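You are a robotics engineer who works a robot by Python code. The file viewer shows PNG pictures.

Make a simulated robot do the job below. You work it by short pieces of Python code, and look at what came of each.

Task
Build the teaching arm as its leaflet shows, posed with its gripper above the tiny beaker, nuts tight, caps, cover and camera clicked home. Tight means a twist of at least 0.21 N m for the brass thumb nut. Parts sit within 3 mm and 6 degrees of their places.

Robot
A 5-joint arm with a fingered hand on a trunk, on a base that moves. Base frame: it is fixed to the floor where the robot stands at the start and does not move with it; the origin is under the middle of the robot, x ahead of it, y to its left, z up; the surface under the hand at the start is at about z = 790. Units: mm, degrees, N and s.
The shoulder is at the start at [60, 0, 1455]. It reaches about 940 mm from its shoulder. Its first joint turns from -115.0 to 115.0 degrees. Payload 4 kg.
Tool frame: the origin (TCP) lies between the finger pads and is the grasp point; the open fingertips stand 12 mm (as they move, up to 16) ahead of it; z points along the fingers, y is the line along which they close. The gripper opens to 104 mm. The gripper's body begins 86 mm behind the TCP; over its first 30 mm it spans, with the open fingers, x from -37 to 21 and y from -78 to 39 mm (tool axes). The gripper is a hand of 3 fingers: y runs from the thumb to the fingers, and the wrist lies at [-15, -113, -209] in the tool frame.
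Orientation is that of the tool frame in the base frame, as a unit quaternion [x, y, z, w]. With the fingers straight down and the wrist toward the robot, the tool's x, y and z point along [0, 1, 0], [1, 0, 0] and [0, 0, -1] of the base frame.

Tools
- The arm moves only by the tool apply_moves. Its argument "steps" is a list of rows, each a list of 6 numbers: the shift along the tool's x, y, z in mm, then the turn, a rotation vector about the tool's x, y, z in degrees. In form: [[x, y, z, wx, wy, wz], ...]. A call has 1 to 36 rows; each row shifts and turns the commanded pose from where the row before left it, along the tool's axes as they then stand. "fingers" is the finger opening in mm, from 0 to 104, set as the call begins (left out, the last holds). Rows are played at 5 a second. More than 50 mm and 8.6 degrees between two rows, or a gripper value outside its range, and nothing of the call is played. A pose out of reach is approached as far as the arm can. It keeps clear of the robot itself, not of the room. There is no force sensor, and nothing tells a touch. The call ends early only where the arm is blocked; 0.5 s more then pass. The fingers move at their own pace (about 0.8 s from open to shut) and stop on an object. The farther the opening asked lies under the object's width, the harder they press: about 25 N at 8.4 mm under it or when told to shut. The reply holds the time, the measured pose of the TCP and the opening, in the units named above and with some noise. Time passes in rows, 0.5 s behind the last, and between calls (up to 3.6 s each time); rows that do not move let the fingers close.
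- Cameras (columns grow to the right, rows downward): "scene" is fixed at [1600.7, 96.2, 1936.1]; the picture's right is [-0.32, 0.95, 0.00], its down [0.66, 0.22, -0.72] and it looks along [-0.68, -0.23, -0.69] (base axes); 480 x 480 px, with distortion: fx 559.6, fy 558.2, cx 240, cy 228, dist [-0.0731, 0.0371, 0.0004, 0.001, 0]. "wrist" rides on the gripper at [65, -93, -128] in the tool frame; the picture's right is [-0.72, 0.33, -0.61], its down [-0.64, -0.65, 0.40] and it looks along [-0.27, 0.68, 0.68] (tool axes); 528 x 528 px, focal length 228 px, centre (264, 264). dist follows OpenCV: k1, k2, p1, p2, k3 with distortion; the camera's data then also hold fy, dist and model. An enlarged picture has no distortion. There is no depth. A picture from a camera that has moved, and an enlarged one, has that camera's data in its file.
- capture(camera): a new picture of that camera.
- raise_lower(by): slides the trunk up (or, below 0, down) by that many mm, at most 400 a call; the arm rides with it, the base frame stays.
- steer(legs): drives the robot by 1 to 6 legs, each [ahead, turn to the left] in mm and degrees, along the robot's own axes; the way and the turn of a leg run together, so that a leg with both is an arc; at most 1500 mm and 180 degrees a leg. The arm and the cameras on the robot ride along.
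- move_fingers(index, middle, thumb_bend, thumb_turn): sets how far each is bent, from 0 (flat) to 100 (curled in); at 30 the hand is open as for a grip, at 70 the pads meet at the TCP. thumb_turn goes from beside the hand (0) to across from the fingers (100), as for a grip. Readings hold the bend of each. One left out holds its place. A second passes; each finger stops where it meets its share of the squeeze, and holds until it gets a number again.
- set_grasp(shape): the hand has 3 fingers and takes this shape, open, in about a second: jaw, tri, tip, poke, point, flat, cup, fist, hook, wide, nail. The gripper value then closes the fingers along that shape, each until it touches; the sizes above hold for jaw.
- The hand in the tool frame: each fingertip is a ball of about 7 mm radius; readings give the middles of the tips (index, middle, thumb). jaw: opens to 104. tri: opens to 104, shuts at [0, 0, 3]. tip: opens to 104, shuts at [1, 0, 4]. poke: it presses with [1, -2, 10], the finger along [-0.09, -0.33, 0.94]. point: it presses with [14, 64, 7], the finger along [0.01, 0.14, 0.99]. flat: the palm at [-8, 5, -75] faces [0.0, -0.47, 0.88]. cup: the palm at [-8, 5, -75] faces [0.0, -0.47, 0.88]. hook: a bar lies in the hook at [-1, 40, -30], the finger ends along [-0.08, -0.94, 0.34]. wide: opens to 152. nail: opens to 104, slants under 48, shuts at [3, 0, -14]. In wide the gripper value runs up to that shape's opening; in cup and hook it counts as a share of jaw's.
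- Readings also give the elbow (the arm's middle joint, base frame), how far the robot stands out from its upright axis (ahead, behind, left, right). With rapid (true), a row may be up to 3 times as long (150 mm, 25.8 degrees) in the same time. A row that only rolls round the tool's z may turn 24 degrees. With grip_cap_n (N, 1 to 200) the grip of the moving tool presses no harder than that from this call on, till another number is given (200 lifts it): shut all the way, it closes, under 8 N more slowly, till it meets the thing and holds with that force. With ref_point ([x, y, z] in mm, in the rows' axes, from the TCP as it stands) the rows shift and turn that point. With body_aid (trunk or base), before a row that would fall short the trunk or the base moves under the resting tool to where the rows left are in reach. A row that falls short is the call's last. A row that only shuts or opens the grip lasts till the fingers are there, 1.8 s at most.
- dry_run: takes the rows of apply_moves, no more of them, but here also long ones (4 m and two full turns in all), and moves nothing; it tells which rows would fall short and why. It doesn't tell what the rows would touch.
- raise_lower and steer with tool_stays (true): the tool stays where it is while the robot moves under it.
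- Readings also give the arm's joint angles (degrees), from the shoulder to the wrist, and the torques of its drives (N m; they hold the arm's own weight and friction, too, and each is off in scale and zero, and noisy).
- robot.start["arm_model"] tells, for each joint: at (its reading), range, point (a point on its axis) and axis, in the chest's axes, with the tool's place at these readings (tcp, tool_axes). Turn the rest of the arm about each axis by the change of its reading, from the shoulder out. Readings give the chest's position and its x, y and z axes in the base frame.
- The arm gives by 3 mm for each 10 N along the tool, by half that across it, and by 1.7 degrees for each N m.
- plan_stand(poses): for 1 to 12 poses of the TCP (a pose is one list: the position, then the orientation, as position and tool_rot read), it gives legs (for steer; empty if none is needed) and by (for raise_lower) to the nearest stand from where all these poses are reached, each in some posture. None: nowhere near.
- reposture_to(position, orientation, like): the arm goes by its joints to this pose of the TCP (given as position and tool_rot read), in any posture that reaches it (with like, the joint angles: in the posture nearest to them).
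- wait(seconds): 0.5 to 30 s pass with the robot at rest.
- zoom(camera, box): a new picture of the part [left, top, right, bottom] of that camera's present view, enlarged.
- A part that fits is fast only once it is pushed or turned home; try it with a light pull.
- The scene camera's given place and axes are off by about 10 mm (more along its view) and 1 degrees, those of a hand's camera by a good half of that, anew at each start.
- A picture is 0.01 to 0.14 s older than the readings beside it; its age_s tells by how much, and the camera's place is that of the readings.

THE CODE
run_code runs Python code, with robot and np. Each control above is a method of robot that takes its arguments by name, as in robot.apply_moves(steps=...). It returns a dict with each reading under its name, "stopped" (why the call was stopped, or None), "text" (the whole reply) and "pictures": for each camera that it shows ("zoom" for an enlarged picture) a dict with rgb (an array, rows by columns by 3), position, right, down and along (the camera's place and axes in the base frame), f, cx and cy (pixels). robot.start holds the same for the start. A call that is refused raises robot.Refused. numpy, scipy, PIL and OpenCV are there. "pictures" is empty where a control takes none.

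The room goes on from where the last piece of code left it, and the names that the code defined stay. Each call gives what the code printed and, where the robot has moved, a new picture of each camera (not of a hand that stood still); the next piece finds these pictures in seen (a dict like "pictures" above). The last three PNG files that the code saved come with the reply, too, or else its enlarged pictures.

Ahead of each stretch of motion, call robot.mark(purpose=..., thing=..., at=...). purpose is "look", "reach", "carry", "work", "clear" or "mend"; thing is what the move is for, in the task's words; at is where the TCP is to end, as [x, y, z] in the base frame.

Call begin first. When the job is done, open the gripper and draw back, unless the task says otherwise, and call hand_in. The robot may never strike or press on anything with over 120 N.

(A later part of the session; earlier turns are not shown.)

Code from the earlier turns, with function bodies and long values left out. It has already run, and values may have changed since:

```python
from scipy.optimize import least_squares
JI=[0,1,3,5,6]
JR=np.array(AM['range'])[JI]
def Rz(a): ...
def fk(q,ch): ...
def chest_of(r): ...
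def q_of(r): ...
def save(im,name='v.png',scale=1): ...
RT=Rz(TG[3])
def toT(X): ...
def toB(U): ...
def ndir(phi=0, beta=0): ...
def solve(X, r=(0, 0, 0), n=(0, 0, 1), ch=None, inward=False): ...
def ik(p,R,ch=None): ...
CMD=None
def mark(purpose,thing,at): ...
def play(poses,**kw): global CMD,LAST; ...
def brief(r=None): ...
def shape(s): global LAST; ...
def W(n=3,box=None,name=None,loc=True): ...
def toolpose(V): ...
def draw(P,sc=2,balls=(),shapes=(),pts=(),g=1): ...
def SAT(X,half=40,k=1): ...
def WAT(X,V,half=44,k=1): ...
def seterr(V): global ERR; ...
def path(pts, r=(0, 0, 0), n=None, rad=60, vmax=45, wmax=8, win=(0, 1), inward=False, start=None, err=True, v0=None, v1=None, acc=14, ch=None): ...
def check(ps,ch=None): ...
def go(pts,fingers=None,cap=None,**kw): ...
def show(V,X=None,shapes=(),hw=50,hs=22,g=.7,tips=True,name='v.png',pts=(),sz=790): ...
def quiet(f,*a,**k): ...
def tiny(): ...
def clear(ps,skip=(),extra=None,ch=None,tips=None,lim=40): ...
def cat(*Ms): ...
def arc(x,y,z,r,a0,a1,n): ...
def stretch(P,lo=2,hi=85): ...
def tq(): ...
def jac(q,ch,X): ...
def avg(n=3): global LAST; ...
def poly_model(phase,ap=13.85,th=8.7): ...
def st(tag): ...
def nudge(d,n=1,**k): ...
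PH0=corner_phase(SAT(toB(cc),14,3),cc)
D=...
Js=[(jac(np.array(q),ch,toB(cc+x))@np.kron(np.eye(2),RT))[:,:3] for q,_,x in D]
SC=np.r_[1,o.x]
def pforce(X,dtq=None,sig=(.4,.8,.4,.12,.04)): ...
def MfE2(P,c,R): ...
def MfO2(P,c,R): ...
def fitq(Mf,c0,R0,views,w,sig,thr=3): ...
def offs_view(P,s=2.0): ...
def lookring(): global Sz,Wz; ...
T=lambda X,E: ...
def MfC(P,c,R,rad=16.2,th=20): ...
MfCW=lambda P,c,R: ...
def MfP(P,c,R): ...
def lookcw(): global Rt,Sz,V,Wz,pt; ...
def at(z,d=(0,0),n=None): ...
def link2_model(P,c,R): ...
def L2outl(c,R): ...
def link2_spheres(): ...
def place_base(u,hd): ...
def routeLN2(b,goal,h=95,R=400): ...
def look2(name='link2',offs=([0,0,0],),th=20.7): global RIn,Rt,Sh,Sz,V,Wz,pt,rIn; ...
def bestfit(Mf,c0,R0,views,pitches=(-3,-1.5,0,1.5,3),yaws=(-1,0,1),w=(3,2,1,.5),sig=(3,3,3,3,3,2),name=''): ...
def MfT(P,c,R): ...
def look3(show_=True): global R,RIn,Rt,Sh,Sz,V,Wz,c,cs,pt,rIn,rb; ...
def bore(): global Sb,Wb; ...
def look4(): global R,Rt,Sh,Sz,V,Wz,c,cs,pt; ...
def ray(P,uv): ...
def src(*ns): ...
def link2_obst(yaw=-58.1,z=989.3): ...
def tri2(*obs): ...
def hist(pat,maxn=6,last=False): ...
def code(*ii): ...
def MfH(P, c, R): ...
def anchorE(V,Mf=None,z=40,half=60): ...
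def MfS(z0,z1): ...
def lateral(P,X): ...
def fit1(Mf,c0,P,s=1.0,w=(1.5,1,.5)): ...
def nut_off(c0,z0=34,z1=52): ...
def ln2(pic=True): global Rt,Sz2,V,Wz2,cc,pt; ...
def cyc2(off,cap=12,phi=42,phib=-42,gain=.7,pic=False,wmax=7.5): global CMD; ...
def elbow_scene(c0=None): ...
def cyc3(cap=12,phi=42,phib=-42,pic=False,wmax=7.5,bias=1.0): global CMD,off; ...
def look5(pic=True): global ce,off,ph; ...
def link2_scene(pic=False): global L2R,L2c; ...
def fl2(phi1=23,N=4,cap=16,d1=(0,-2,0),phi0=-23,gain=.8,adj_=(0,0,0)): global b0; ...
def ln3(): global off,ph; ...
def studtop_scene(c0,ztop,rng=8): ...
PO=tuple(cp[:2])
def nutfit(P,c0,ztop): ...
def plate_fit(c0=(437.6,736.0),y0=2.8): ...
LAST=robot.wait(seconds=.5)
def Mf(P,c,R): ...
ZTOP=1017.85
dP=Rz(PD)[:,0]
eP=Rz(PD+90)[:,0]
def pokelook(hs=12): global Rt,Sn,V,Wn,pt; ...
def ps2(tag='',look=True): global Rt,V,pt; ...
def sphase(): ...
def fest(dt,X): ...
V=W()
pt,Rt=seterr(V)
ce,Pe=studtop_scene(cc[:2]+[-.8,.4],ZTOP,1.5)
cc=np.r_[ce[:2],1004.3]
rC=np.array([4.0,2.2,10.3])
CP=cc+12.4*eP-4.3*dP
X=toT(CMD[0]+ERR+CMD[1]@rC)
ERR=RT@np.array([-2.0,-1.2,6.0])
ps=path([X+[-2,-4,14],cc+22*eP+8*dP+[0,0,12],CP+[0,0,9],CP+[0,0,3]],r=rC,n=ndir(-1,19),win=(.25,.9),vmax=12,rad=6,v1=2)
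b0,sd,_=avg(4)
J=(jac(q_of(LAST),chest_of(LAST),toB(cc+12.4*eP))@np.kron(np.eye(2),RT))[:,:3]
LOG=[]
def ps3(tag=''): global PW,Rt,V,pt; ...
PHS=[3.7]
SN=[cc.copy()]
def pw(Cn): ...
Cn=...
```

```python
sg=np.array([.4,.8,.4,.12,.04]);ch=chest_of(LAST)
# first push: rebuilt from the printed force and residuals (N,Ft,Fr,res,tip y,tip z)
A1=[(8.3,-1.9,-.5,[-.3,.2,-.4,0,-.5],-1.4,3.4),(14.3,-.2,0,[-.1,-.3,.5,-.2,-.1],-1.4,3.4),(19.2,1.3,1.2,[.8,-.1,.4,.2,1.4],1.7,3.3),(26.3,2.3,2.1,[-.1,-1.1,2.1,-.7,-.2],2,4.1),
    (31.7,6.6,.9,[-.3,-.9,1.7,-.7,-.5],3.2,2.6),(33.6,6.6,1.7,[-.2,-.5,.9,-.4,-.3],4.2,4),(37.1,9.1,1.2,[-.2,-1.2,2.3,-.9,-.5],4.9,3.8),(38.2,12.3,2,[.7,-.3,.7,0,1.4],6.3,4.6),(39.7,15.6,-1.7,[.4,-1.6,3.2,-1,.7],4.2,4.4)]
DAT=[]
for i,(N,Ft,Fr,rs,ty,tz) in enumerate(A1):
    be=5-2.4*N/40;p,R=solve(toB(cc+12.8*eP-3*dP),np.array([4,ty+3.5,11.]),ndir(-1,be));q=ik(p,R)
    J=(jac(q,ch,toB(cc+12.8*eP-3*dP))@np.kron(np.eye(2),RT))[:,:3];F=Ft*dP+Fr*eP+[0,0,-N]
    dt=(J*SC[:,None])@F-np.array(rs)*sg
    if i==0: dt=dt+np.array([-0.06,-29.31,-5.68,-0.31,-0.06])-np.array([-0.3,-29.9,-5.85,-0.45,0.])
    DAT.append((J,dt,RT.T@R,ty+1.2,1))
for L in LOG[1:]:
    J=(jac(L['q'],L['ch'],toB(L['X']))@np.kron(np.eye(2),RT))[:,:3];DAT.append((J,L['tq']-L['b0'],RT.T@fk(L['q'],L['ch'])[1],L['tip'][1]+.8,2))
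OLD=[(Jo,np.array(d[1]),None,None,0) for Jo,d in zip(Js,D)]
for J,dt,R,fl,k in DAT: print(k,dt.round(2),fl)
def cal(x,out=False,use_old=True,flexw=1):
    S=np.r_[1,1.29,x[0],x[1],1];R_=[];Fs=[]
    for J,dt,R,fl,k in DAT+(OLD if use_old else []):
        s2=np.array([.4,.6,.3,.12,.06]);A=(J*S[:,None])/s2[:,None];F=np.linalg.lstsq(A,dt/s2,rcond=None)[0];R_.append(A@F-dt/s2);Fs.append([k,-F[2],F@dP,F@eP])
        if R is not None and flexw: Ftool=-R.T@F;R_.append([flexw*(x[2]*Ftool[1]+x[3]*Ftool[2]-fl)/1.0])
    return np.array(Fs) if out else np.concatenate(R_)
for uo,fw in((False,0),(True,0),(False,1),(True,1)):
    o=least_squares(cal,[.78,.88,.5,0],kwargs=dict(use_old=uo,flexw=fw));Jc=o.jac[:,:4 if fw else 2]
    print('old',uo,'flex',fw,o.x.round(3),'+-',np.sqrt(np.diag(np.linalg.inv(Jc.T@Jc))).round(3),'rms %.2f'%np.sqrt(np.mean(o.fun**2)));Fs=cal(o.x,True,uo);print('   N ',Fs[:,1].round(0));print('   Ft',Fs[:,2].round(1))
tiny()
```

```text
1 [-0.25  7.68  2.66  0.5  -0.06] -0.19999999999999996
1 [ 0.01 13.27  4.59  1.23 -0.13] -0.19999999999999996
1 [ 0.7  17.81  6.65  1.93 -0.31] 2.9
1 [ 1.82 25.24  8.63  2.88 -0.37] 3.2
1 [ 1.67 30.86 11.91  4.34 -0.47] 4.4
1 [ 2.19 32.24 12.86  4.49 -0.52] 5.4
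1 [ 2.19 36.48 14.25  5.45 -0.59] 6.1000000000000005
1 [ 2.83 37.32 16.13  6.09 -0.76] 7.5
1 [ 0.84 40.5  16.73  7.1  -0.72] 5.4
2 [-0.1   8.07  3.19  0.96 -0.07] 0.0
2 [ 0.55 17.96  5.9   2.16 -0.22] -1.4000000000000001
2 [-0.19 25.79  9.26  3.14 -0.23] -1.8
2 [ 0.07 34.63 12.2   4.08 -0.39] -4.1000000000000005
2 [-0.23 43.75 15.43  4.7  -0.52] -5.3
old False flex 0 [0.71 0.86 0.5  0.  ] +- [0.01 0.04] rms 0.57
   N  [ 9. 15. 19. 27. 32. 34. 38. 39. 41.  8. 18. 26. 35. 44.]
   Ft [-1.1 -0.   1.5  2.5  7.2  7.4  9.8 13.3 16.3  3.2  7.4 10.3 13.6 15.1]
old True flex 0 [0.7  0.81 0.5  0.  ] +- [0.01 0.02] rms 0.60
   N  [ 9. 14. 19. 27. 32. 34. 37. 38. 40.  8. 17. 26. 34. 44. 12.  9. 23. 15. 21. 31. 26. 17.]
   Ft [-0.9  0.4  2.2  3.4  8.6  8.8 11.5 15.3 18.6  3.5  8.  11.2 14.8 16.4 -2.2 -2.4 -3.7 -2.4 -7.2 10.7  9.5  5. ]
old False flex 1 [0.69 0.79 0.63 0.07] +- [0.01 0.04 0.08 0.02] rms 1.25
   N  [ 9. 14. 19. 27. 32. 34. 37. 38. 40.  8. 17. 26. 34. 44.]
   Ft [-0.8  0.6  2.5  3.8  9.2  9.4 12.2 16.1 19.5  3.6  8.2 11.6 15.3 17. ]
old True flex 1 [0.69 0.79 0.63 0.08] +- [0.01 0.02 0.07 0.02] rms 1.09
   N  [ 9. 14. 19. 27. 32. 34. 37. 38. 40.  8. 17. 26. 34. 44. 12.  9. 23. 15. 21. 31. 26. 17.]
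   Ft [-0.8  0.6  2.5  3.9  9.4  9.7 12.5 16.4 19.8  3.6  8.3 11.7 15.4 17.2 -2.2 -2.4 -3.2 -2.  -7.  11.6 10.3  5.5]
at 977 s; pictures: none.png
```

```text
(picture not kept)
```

```python
print(LAST['text'][:1500]);print(LAST['joint torques'],JI)
print(robot.start['text'][:1200])
S3=np.array([1,1.29,.69,.79,1])
Q=[];Tq=[]
for L in LOG:
    Rc=CMD[1];qc=ik(toB(L['cmd']),Rc,L['ch']);Q.append(L['q']-qc);Tq.append(L['tq']-L['b0']);print((L['q']-qc).round(2),(L['tq']-L['b0']).round(2),L['ch'][0].round(1))
Q=np.array(Q);Tq=np.array(Tq)
for j in (1,2,3):
    k=np.polyfit(Tq[:,j],Q[:,j],1);print('joint',j+1,'deg per raw Nm',k.round(3))
tiny()
```

```text
clock: 976.7
position: [800.1, 36.9, 1012.1]
tool_rot: [0.65, 0.745, -0.117, -0.094]
finger_gap: 0.0
shape: poke
bend: [73.0, 93.0, 100.0, 100.0]
fingertips: [[3.2, -6.1, 0.9], [-9.4, -3.7, -46.6], [6.3, -3.2, -41.0]]
joint angles: [17.3, 62.5, 0.0, 38.2, 0.0, 59.6, -2.1]
joint torques: [-0.37, 9.88, -0.88, 9.23, 0.0, 4.37, -0.54]
elbow: [404.8, -20.3, 1276.3]
joints allow a turn about the tool's z of: [0.0, 0.0]
trunk travel left (down, up): [-664.0, 326.0]
robot x, y, heading: [31.9, -75.9, 23.3]
stands out: [816.0, 286.0, 326.0, 326.0]
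chest position: [31.0, -76.7, 1150.9]
chest axes: [[0.9179, 0.3967, 0.0019], [-0.3967, 0.9179, -0.0004], [-0.0019, -0.0003, 1.0]]
[-0.37, 9.88, -0.88, 9.23, 0.0, 4.37, -0.54] [0, 1, 3, 5, 6]
clock: 0.0
position: [177.2, -249.6, 1019.1]
tool_rot: [0.982, 0.187, 0.004, -0.001]
finger_gap: 103.4
shape: jaw
bend: [30.0, 30.0, 30.0, 97.0]
fingertips: [[6.1, 58.4, 3.7], [-10.4, 59.5, 4.4], [0.8, -58.6, 1.1]]
joint angles: [68.0, 68.8, 0.0, 145.5, 0.0, -71.3, 0.6]
joint torques: [0.04, -19.68, -0.5, 1.79, 0.03, -0.58, -0.01]
elbow: [185.5, -306.1, 1543.0]
trunk travel left (down, up): [-968.0, 22.0]
robot x, y, heading: [2.7, -0.1, -0.0]
stands out: [286.0, 286.0, 326.0, 388.0]
chest position: [0.7, 0.2, 1454.7]
chest axes: [[1.0, 0.0, 0.0], [0.0, 1.0, 0.0001], [0.0, -0.0001, 1.0]]
[-0.15 -0.   -0.69  0.42  0.58] [-0.14  0.27  0.2   0.06 -0.04] [  33.3  -75.3 1149.2]
[-0.27 -0.18 -0.96  0.45  0.7 ] [-0.1   8.07  3.19  0.96 -0.07] [  32.9  -75.5 1149.3]
[-0.24 -0.27 -1.33  0.69  0.74] [ 0.55 17.96  5.9   2.16 -0.22] [  32.5  -75.3 1149.4]
[-0.24 -0.81 -1.55  1.12  0.77] [-0.19 25.79  9.26  3.14 -0.23] [  32.1  -76.3 1151.3]
[-0.25 -0.67 -2.4   1.63  0.87] [ 0.07 34.63 12.2   4.08 -0.39] [  32.1  -76.2 1151.2]
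[-0.21 -0.9  -2.84  1.95  0.94] [-0.23 43.75 15.43  4.7  -0.52] [  31.   -76.7 1150.9]
joint 2 deg per raw Nm [-0.02 -0.01]
joint 3 deg per raw Nm [-0.14 -0.52]
joint 4 deg per raw Nm [0.34 0.18]
at 977 s; pictures: none.png
```

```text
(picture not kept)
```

```python
SC=S3.copy()
def tau(F,Cn): return ((Cn@eP)*(F@dP)-(Cn@dP+1.5)*(F@eP))/1000
for k in range(3):
    nudge(1.8*dP+[0,0,-3.5],1);F,Cn=ps3(k);print('     twist %.3f'%tau(F,Cn))
    if Cn@eP>13.8 or Cn[2]<-3 or Cn@dP>1.5 or -F[2]>62 or PHS[-1]<-8 or tau(F,Cn)>.3: break
pw(Cn)
```

```text
0 r 12.3 a -5.6 z 1.4 | N 52.1 Ft 18.1 Fr -3.5 res [-1.   0.3 -0.7 -0.3 -1.7] | nut [-1.3  1.6 -0.8] phase 3.5 (115/122) tip [ 3.1 -4.7  1.1] defl [-6.5 -1.2 32.8]
     twist 0.207
1 r 12.3 a -4.9 z 1.7 | N 60.1 Ft 19.8 Fr -1.7 res [ 0.7  0.6 -1.   0.5  1.1] | nut [-1.9  2.  -1.3] phase 3.0 (117/133) tip [ 2.7 -4.   1.5] defl [-6.9 -2.3 36.8]
     twist 0.238
STOPPED stopped in row 1: the arm was blocked; the commanded pose is now the measured one
clock: 978.9
position: [799.5, 40.2, 1009.3]
tool_rot: [0.651, 0.745, -0.113, -0.093]
finger_gap: 0.0
shape: poke
bend: [53.0, 93.0, 100.0, 100.0]
fingertips: [[-0.5, 21.0, 6.7], [-9.4, -3.7, -46.6], [6.3, -3.2, -41.0]]
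joint angles: [17.2, 60.8, 0.0, 41.5, 0.0, 57.4, -1.7]
joint torques: [0.24, -34.46, -0.92, -6.1, 0.06, -0.41, -0.05]
elbow: [398.6, -19.9, 1282.3]
joints allow a turn about the tool's z of: [0.0, 0.0]
trunk travel left (down, up): [-664.0, 326.0]
robot x, y, heading: [31.7, -76.0, 23.2]
stands out: [815.0, 286.0, 326.0, 326.0]
chest position: [33.7, -75.2, 1149.6]
chest axes: [[0.9182, 0.3962, -0.0009], [-0.3962, 0.9182, 0.0001], [0.0009, 0.0002, 1.0]]
stopped in row 1: the arm was blocked; the commanded pose is now the measured one
2 r 20.3 a -30.1 z -15.9 | N -0.3 Ft -0.1 Fr 0.6 res [ 0.1  0.3 -0.6  0.2  0.4] | nut [-1.9  2.2 -1.5] phase 4.5 (113/120) tip [-0.5 21.   6.7] defl [ 1.7  2.6 -1.3]
     twist 0.016
at 979 s; pictures: scene, wrist, v.png
```

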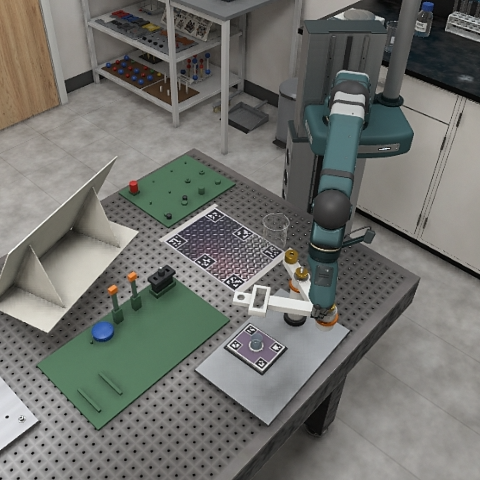

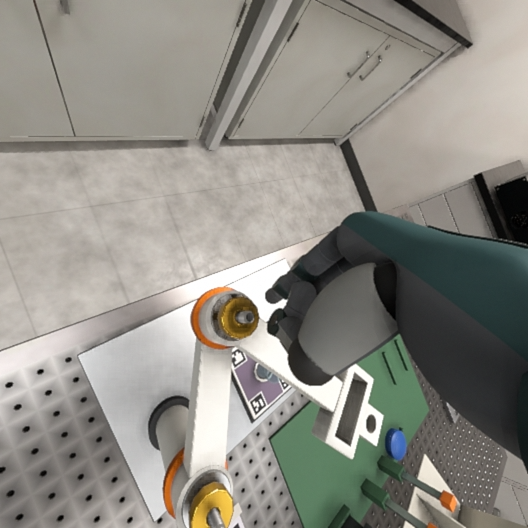

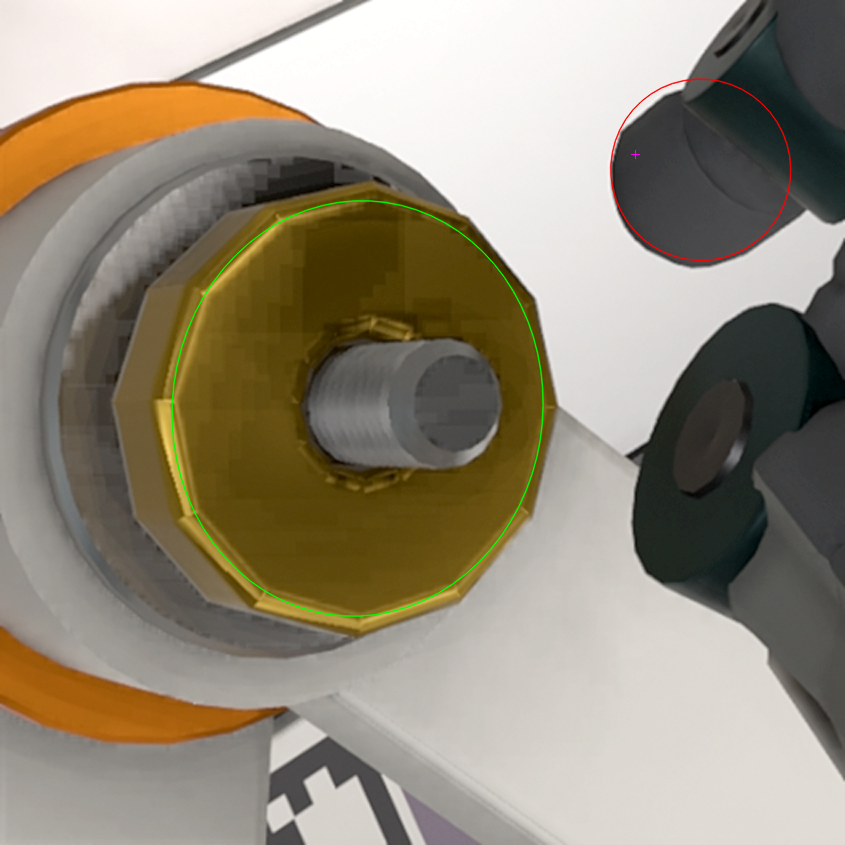

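```python
mark('mend','brass thumb nut',CMD[0]+RT@[0,0,22])
nudge([0,0,24],3);brief()
ce,Pe=studtop_scene(cc[:2]+[-1.5,1.5],ZTOP,1.5);print('nut2',nutfit(Pe,np.r_[ce[:2],1004.3],ZTOP))
cp,Pp=studtop_scene(PO,990.8,1.5);print('nut1',nutfit(Pp,np.r_[cp[:2],976.6],990.8))
print('link1 yaw',np.degrees(np.arctan2(*(ce-cp)[1::-1])),np.linalg.norm((ce-cp)[:2]))
V=W();pt,Rt=seterr(V);a,b=show(V,cc+[0,0,5],shapes=[('c',[*ce[:2],ZTOP,2.85])],hw=70,hs=30)
```

```text
t 980 T [ 409.73  823.01 1035.8 ] gap 0.0 q [17.2 60.2 38.8 60.6 -1.9] yawT 31.2 tips [[1.6, 0.3, 3.2], [-9.4, -3.7, -46.6], [6.3, -3.2, -41.0]] bend [71.0, 93.0, 100.0, 100.0]
   meas-cmd (T) [ 1.49 -0.66  2.5 ] rot [ 0.03 -0.35  0.19] tq [ -0.15 -32.9   -6.54  -0.27  -0.03]
[ 387.56  824.26 1017.85] 26 33
nut2 (np.float64(1003.4), np.float64(6.0), 68, 93, 'facet 10.1')
[328.36 710.24 990.8 ] 58 58
nut1 (np.float64(976.64), np.float64(26.1), 95, 154, 'facet 25.8')
link1 yaw 62.562181058740656 128.47277733488826
locate n 64 rms 0.39 shift(T) [-1.62 -2.33 -1.11] rot [-0.11 -0.   -0.02]
true T [ 408.39  819.8  1035.3 ] ERR(T) [ 0.14 -3.87  2.  ] rot err(T) [ 0.04 -0.22  0.15]
at 980 s; pictures: scene, wrist, v.png
```

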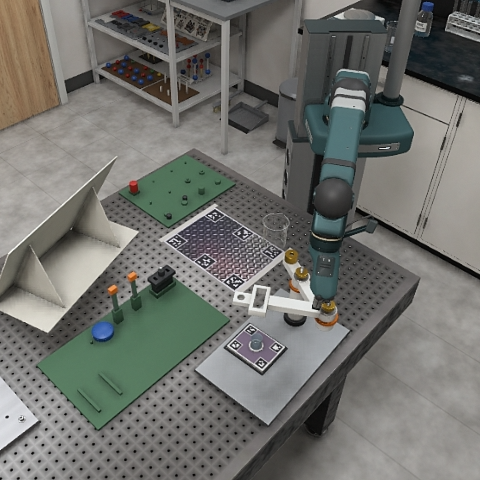

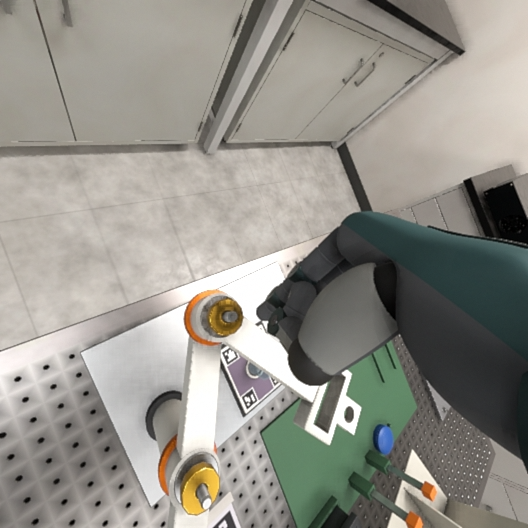

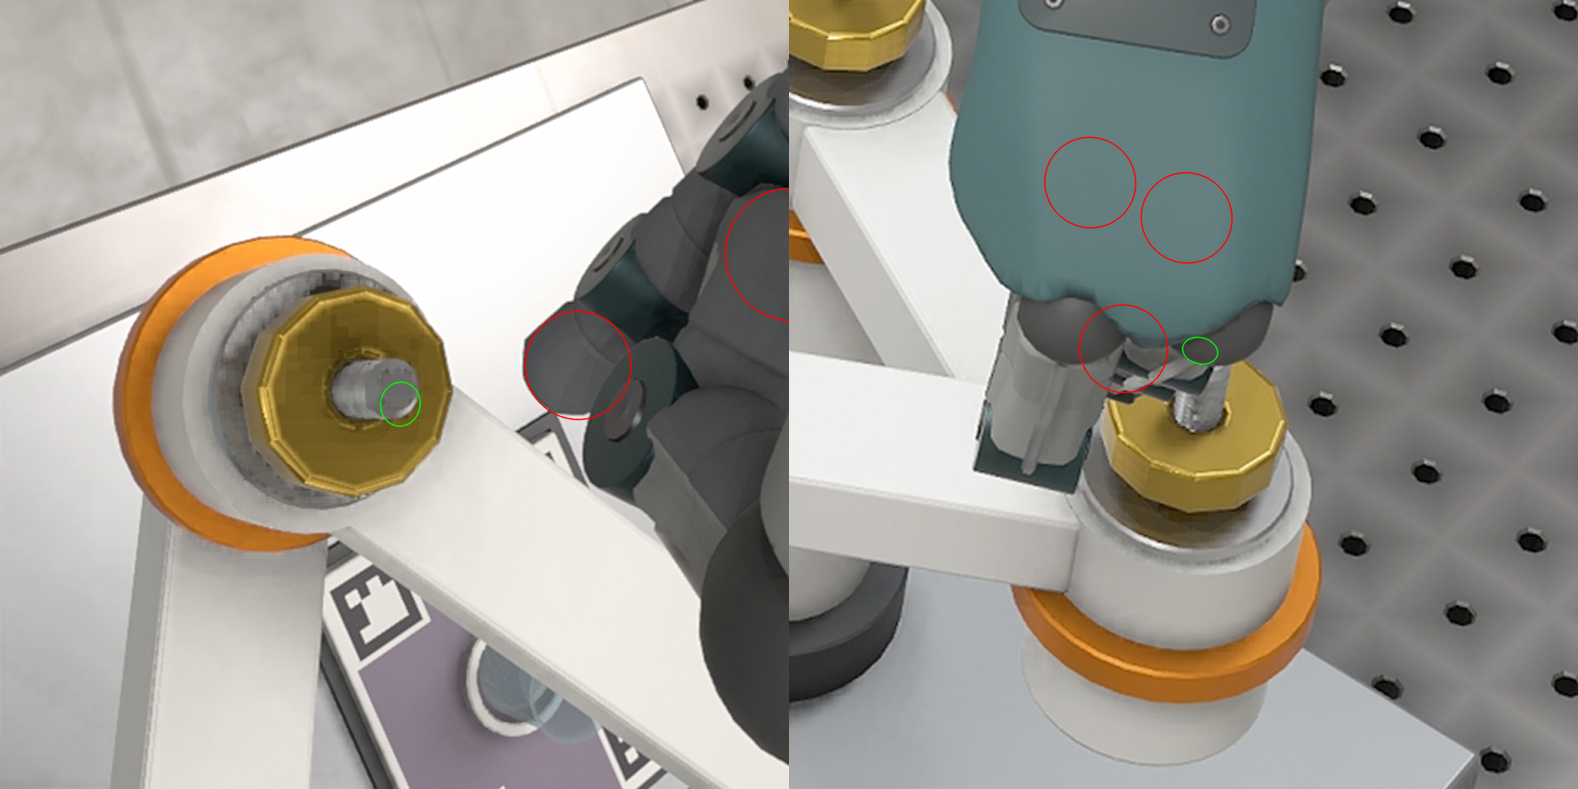

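```python
def nut_wrist(c0,p0s):
    P=stretch(WAT(toB(c0+[0,0,2]),V,40,2),1,99);best=None
    for p0 in p0s:
      for o in offs_view(P,1.3):
        r=fitq(lambda P,c,R,p0=p0:cat(poly_model(p0,14.5,8.6)(P,c,R),arc(0,0,13.55,2.85,0,355,24)),c0+o,np.eye(3),[P],(1.0,.6,.4),(2,2,.001,.5,.5,4))
        if best is None or r[2]>best[1][2]: best=(p0,r)
    p0,(c1,R,n,m)=best;o=toT(P['position']);c1=o+(c1-o)*(c0[2]-o[2])/(c1[2]-o[2]);ph=p0+np.degrees(np.arctan2(R[1,0],R[0,0]));print('nut',c1,'phase %.1f'%ph,n,m);return c1,ph
cc,ph=nut_wrist(np.array([388,826,1004.0]),[0,4,8]);EL=np.r_[cc[:2],959.8]
print('link1 yaw',np.degrees(np.arctan2(*(cc[:2]-PO)[::-1])),np.linalg.norm(cc[:2]-PO))
PD=233;dP=Rz(PD)[:,0];eP=Rz(PD+90)[:,0];CP=cc+12.2*eP-4.0*dP
ERR=RT@np.array([-.3,-3.2,2.6])
ps=path([CP+3*eP+[0,0,10],CP+[0,0,3.5]],r=rC,n=ndir(-6,19),win=(0,.8),vmax=8,rad=5,v1=2);check(ps)
mark('work','brass thumb nut',ps[-1][0]+ERR)
play(ps);b0,sd,_=avg(3);print(b0,sd)
PHS=[ph];SN=[cc.copy()];LOG0=LOG;LOG=[];F,Cn=ps3('free');pw(Cn)
```

```text
nut [ 387.77  826.02 1004.  ] phase 8.5 114 124
link1 yaw 62.82520417887122 130.11841435282713
rows 5 q range [ 15.99  60.38  36.28  60.72 -17.9 ] [17.08 62.62 38.71 62.38 -1.56] ok
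[ -0.2  -32.6   -6.02  -0.21  -0.01] [0.37 0.95 0.16 0.11 0.03]
free r 12.9 a -3.8 z 2.2 | N -0.9 Ft -0.5 Fr -0.1 res [ 0.4  0.3 -0.5  0.1  0.6] | nut [ 0.1 -0.1  0. ] phase 4.2 (142/155) tip [ 2.5 -0.4  1.7] defl [4.1 2.8 1. ]
at 982 s; pictures: scene, wrist, v.png
```

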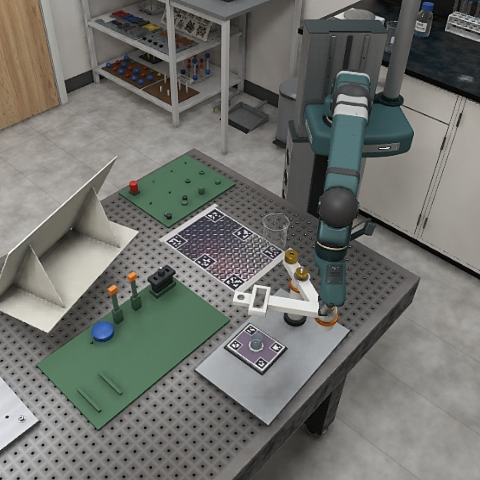

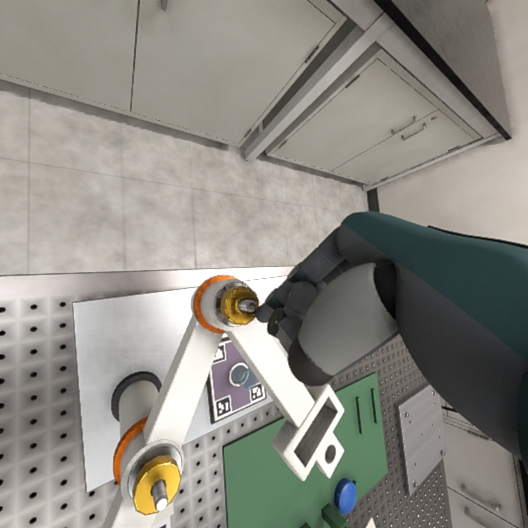

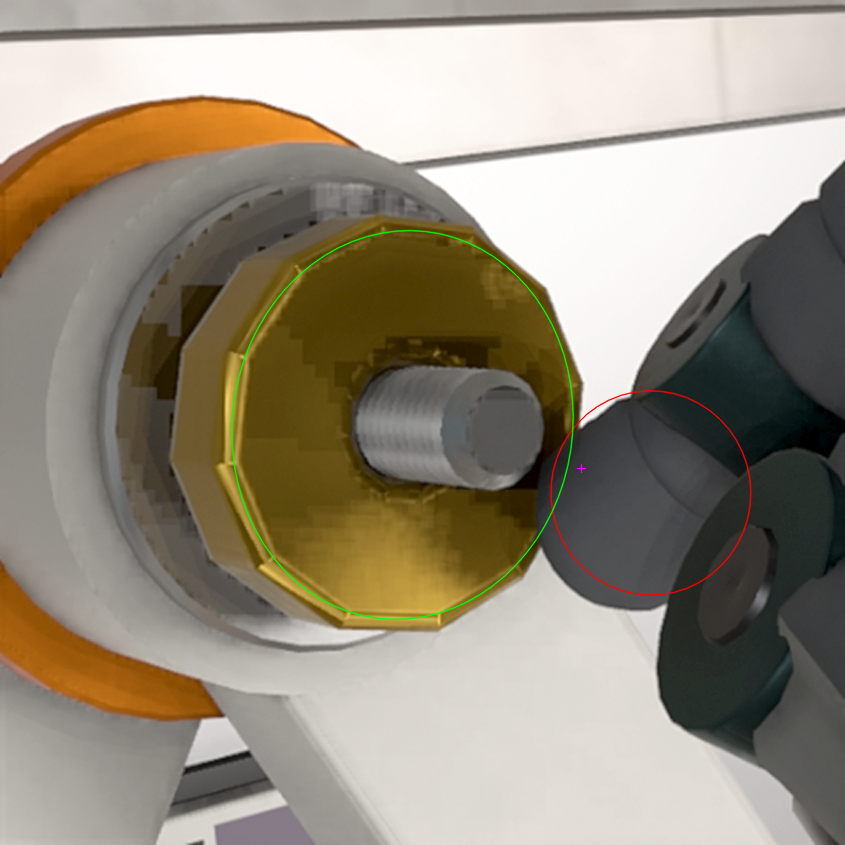

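```python
nudge([0,0,-10],2);F,Cn=ps3('touch')
if Cn@eP<13.8 and Cn[2]>-2.5:
    nudge([0,0,-15],2);F,Cn=ps3('press');print('     twist %.3f'%tau(F,Cn))
pw(Cn)
```

```text
touch r 12.3 a -3.4 z 1.1 | N 14.3 Ft 5.7 Fr -3.1 res [-0.2  0.1 -0.2  0.  -0.4] | nut [-0.  -0.2  0. ] phase 4.3 (148/158) tip [ 3.1 -3.3  2.3] defl [1.9 3.  9.6]
press r 12.1 a -3.0 z 2.0 | N 37.4 Ft 11.5 Fr -6.3 res [-0.7 -0.2  0.3 -0.2 -1. ] | nut [-0.5  0.2 -0.6] phase 4.7 (146/152) tip [ 3.7 -7.   0.3] defl [-0.5  3.3 22. ]
     twist 0.130
at 984 s; pictures: scene, wrist, v.png
```

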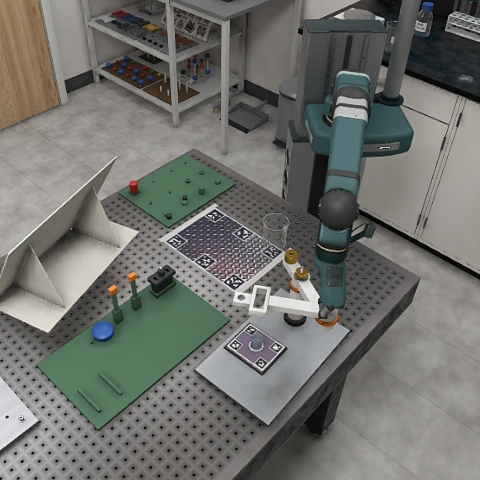

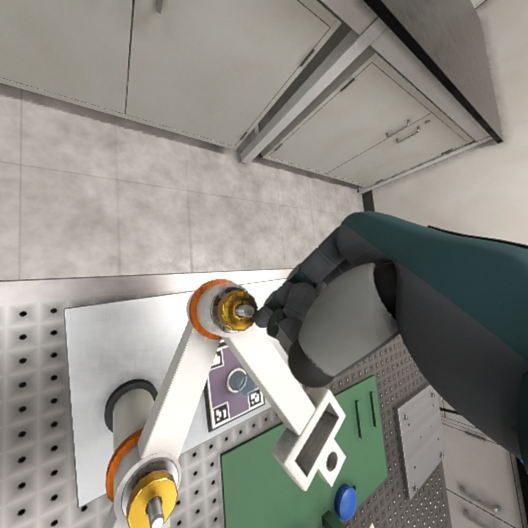

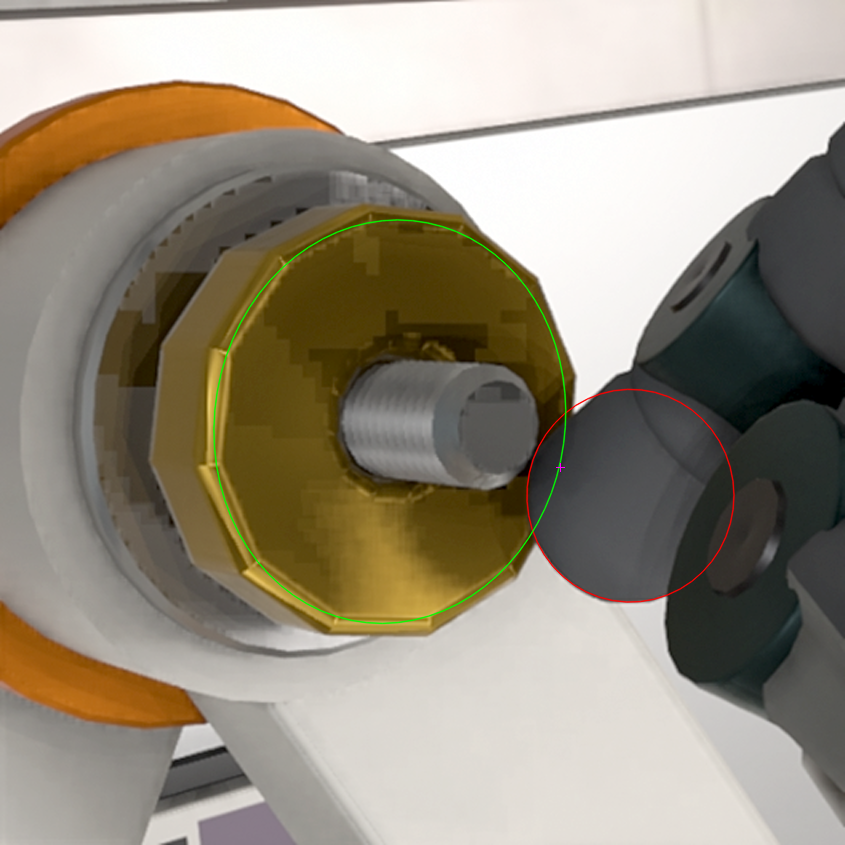

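```python
def pull(n,dz=-1.8):
    global F,Cn
    for k in range(n):
        e=np.clip(-.25*(F@eP),-1,1.2);z=dz if -F[2]<50 else -.3
        r=nudge(2.5*dP+e*eP+[0,0,z],1)
        F,Cn=ps3(k);print('     twist %.3f  ratio %.2f'%(tau(F,Cn),np.hypot(*F[:2])/-F[2]))
        slip=(Cn@dP-A0)-np.radians(PH0-PHS[-1])*12.3
        if r['stopped'] or Cn@eP>13.6 or Cn[2]<-2.5 or Cn@dP>3.5 or tau(F,Cn)>.295 or slip>2.2: break
    pw(Cn)
A0=Cn@dP;PH0=PHS[-1];pull(5)
```

```text
0 r 12.7 a -4.4 z 2.7 | N 42.0 Ft 14.3 Fr -3.6 res [-0.4  1.  -1.8  0.3 -0.6] | nut [-0.6  0.3 -1.1] phase 4.4 (154/157) tip [ 2.8 -4.1  0.3] defl [-1.7  1.3 24.7]
     twist 0.171  ratio 0.35
1 r 12.3 a -3.2 z 1.4 | N 47.0 Ft 11.5 Fr -1.3 res [ 0.4  0.7 -1.2  0.3  0.6] | nut [-0.6  0.6 -1.1] phase 4.3 (145/152) tip [ 2.9 -2.7  2. ] defl [-2.5 -0.3 27.3]
     twist 0.140  ratio 0.25
2 r 13.2 a -1.8 z 2.5 | N 52.8 Ft 13.2 Fr -0.9 res [ 1.4  1.  -1.8  0.5  2.2] | nut [-0.6  0.5 -1. ] phase 4.3 (135/149) tip [ 1.5 -2.3  1.9] defl [-3.2 -1.1 30.2]
     twist 0.175  ratio 0.25
3 r 12.4 a -2.0 z 2.4 | N 53.0 Ft 12.4 Fr 0.5 res [ 1.4  0.8 -1.4  0.5  2.2] | nut [-0.2  0.4 -1.5] phase 4.6 (134/139) tip [ 1.9 -0.3  2.9] defl [-4.4 -1.7 31.5]
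     twist 0.154  ratio 0.23
4 r 11.6 a -1.4 z 2.1 | N 57.2 Ft 13.2 Fr 0.9 res [ 1.5  0.8 -1.3  0.5  2.4] | nut [ 0.   0.2 -1.7] phase 3.9 (135/138) tip [2.1 2.  4.1] defl [-4.3 -2.3 33.1]
     twist 0.153  ratio 0.23
at 987 s; pictures: scene, wrist, v.png
```

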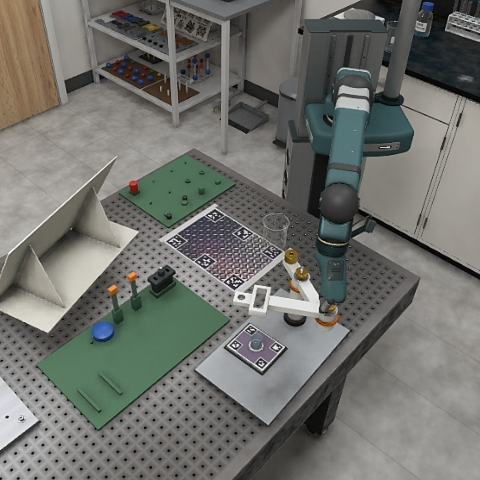

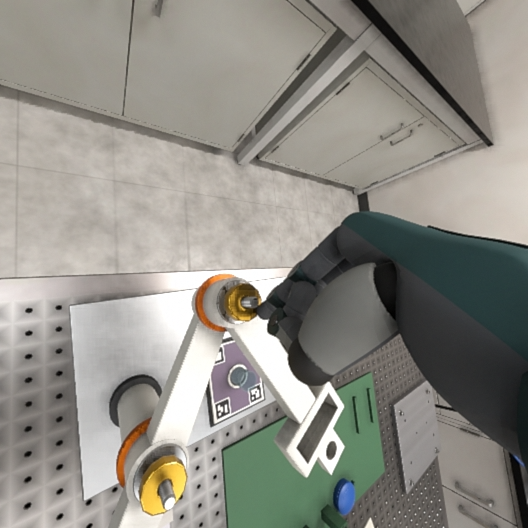

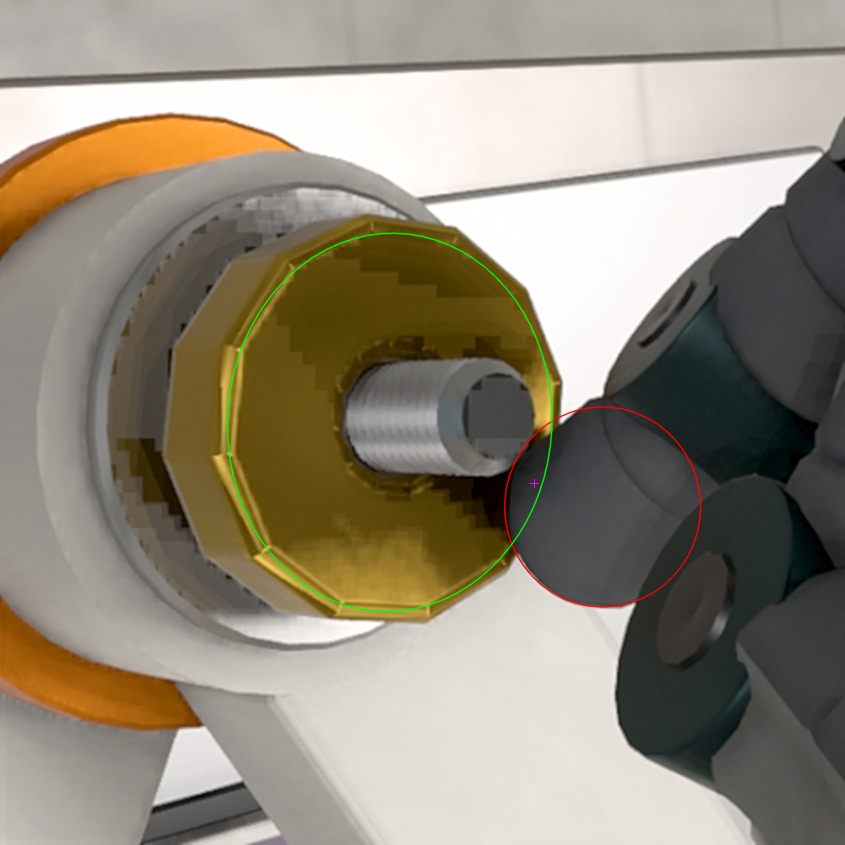

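```python
for nm,LL in(('push2',LOG0),('push3',LOG)):
  for L in LL:
    J=(jac(L['q'],L['ch'],toB(L['X']))@np.kron(np.eye(2),RT))[:,:3];dt=L['tq']-L['b0'];s2=np.array([.4,.6,.3,.12,.06])
    A=(J*SC[:,None])/s2[:,None];F_=np.linalg.lstsq(A,dt/s2,rcond=None)[0];R_=RT.T@fk(L['q'],L['ch'])[1]
    print(nm,'dt',dt.round(2),'F',F_.round(1),'dir %.0f'%(np.degrees(np.arctan2(F_[1],F_[0]))%360),'tool',(R_.T@F_).round(1),'beta %.1f'%np.degrees(np.arcsin(-R_[2,1])),'tip',L['tip'])
for J,dt,R_,fl,k in DAT:
    if k==1:
        A=(J*SC[:,None])/s2[:,None];F_=np.linalg.lstsq(A,dt/s2,rcond=None)[0];print('push1 tool',(R_.T@F_).round(1),'tip y',round(fl-1.2,1))
Sx=SAT(toB(cc+[0,0,15]),26,2);Wx=WAT(toB(cc+8*eP+[0,0,12]),V,75,2)
save(np.hstack([draw(Wx,1.5,g=.6)[:790,:790],draw(Sx,1.65,g=.7)[:790,:790]]))
```

```text
push2 dt [-0.14  0.27  0.2   0.06 -0.04] F [-0.4 -0.1 -0.3] dir 200 tool [ 0.1 -0.3  0.4] beta 18.7 tip [ 2.7 -0.8  3. ]
push2 dt [-0.1   8.07  3.19  0.96 -0.07] F [-3.3 -1.7 -8.3] dir 207 tool [ 0.4 -0.9  9.1] beta 18.3 tip [ 2.8 -0.8  2.5]
push2 dt [ 0.55 17.96  5.9   2.16 -0.22] F [ -6.8  -4.8 -17.5] dir 215 tool [-0.3 -2.5 19.2] beta 18.1 tip [ 2.7 -2.2  2.3]
push2 dt [-0.19 25.79  9.26  3.14 -0.23] F [-10.6  -5.6 -25.6] dir 208 tool [ 1.1 -3.6 28.1] beta 17.8 tip [ 3.1 -2.6  2. ]
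push2 dt [ 0.07 34.63 12.2   4.08 -0.39] F [-13.5  -8.  -34.4] dir 211 tool [ 0.7 -4.6 37.5] beta 17.6 tip [ 3.2 -4.9  1.6]
push2 dt [-0.23 43.75 15.43  4.7  -0.52] F [-15.2  -8.6 -44.2] dir 210 tool [ 1.1 -3.7 47.4] beta 17.2 tip [ 3.2 -6.1  0.9]
push2 dt [ 0.44 51.12 17.99  5.22 -0.55] F [-15.8  -9.8 -52.1] dir 212 tool [ 0.5 -2.5 55.2] beta 17.1 tip [ 3.1 -4.7  1.1]
push2 dt [ 1.25 58.52 20.69  5.76 -0.72] F [-16.  -11.8 -60.1] dir 216 tool [-1.  -1.6 63.3] beta 16.8 tip [ 2.7 -4.   1.5]
push2 dt [ 0.38 -0.59  0.1  -0.08 -0.03] F [ 0.4 -0.4  0.3] dir 318 tool [-0.6  0.1 -0.3] beta 16.8 tip [-0.5 21.   6.7]
push3 dt [-0.34 -1.09 -0.13 -0.13 -0.01] F [0.2 0.5 0.9] dir 72 tool [ 0.1  0.2 -1. ] beta 19.1 tip [ 2.5 -0.4  1.7]
push3 dt [-0.43 14.23  5.13  1.64 -0.02] F [ -5.9  -2.7 -14.3] dir 205 tool [ 3.9 -1.2 15.2] beta 18.5 tip [ 3.1 -3.3  2.3]
push3 dt [-0.76 36.84 12.28  3.49 -0.02] F [-11.8  -5.6 -37.4] dir 205 tool [ 8.8 -0.1 38.6] beta 18.0 tip [ 3.7 -7.   0.3]
push3 dt [ 1.62 40.59 14.86  4.03 -0.22] F [-11.6  -9.5 -42. ] dir 219 tool [ 6.5 -1.4 44. ] beta 17.8 tip [ 2.8 -4.1  0.3]
push3 dt [ 2.03 44.7  15.37  3.57 -0.33] F [ -8.1  -8.4 -46.9] dir 226 tool [ 5.3  3.1 48. ] beta 17.6 tip [ 2.9 -2.7  2. ]
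push3 dt [ 2.36 50.   17.58  4.08 -0.42] F [ -9.   -9.8 -52.8] dir 227 tool [ 5.7  3.1 54. ] beta 17.4 tip [ 1.5 -2.3  1.9]
push3 dt [ 3.06 50.17 17.32  3.97 -0.47] F [ -7.3 -10.  -52.9] dir 234 tool [ 4.4  4.  54. ] beta 17.2 tip [ 1.9 -0.3  2.9]
push3 dt [ 3.47 54.14 18.74  4.39 -0.51] F [ -7.5 -10.8 -57.1] dir 235 tool [ 4.6  4.2 58.3] beta 16.9 tip [2.1 2.  4.1]
push1 tool [0.5 1.4 8.7] tip y -1.4
push1 tool [ 0.3  0.4 14.5] tip y -1.4
push1 tool [-0.8 -1.1 19.4] tip y 1.7
push1 tool [-2.  -1.9 26.8] tip y 2.0
push1 tool [-1.6 -7.3 32.3] tip y 3.2
push1 tool [-2.3 -7.4 34.1] tip y 4.2
push1 tool [ -2.2 -10.3  37.8] tip y 4.9
push1 tool [ -3.3 -14.1  38.8] tip y 6.3
push1 tool [ -0.4 -18.1  40.7] tip y 4.2
at 987 s; pictures: v.png
```

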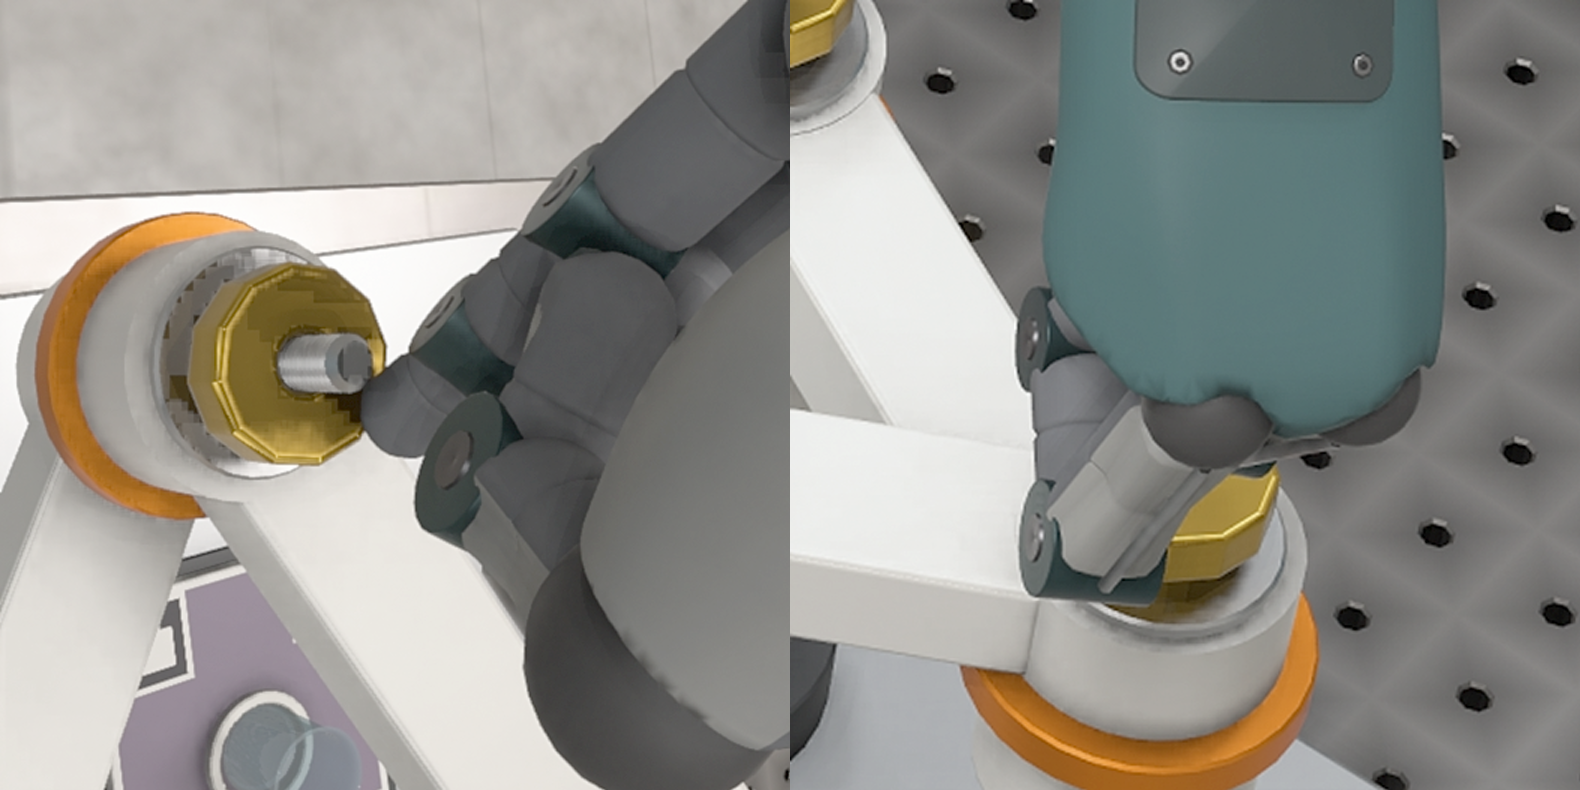

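```python
mark('clear','brass thumb nut',toB(cc+[12,-8,32]))
p0,R0=CMD;d1=RT@(-11*dP-3*eP+[0,0,8]);d2=d1+RT@[0,0,26]
play([CMD,(p0+d1/2,R0),(p0+d1,R0),(p0+(d1+d2)/2,R0),(p0+d2,R0)])
X=toT(CMD[0]+CMD[1]@rC);ERR=RT@np.array([-1.,-2.2,4.])
go([X+[0,0,10],X+[-8,-10,22]],r=rC,err=False,n=ndir(4,7),vmax=16,rad=6)
shape('fist');LAST=robot.wait(seconds=.5);brief()
V=W();pt,Rt=seterr(V)
Wk=WAT(pt+Rt@[3,15,-20],V,50,2);Sk=SAT(pt+Rt@[3,15,-20],16,2)
P_=[pt+Rt@np.array(o) for o in ([8,20,-21],[-10,20,-21])]
save(np.hstack([draw(Wk,1.5,[(p,9) for p in P_],(),P_,g=.55)[:790,:790],draw(Sk,1.65,[(p,9) for p in P_],(),P_,g=.7)[:790,:790]]))
```

```text
t 992 T [ 393.44  807.78 1042.1 ] gap 0.0 q [18.1 44.7 68.  37.2  7.6] yawT 22.6 tips [[5.6, -6.3, -57.1], [-10.1, -7.5, -56.9], [19.7, 18.2, -19.9]] bend [100.0, 100.0, 86.0, 84.0]
   meas-cmd (T) [ 1.61 -1.67  2.01] rot [-0.25 -0.01  0.14] tq [  0.08 -29.91  -6.19  -0.51  -0.06]
locate n 59 rms 0.32 shift(T) [-2.9  -2.5  -1.17] rot [ 0.    0.03 -0.11]
true T [ 391.78  805.3  1042.5 ] ERR(T) [-0.05 -4.15  2.41] rot err(T) [-0.12  0.01  0.19]
at 992 s; pictures: scene, wrist, v.png
```

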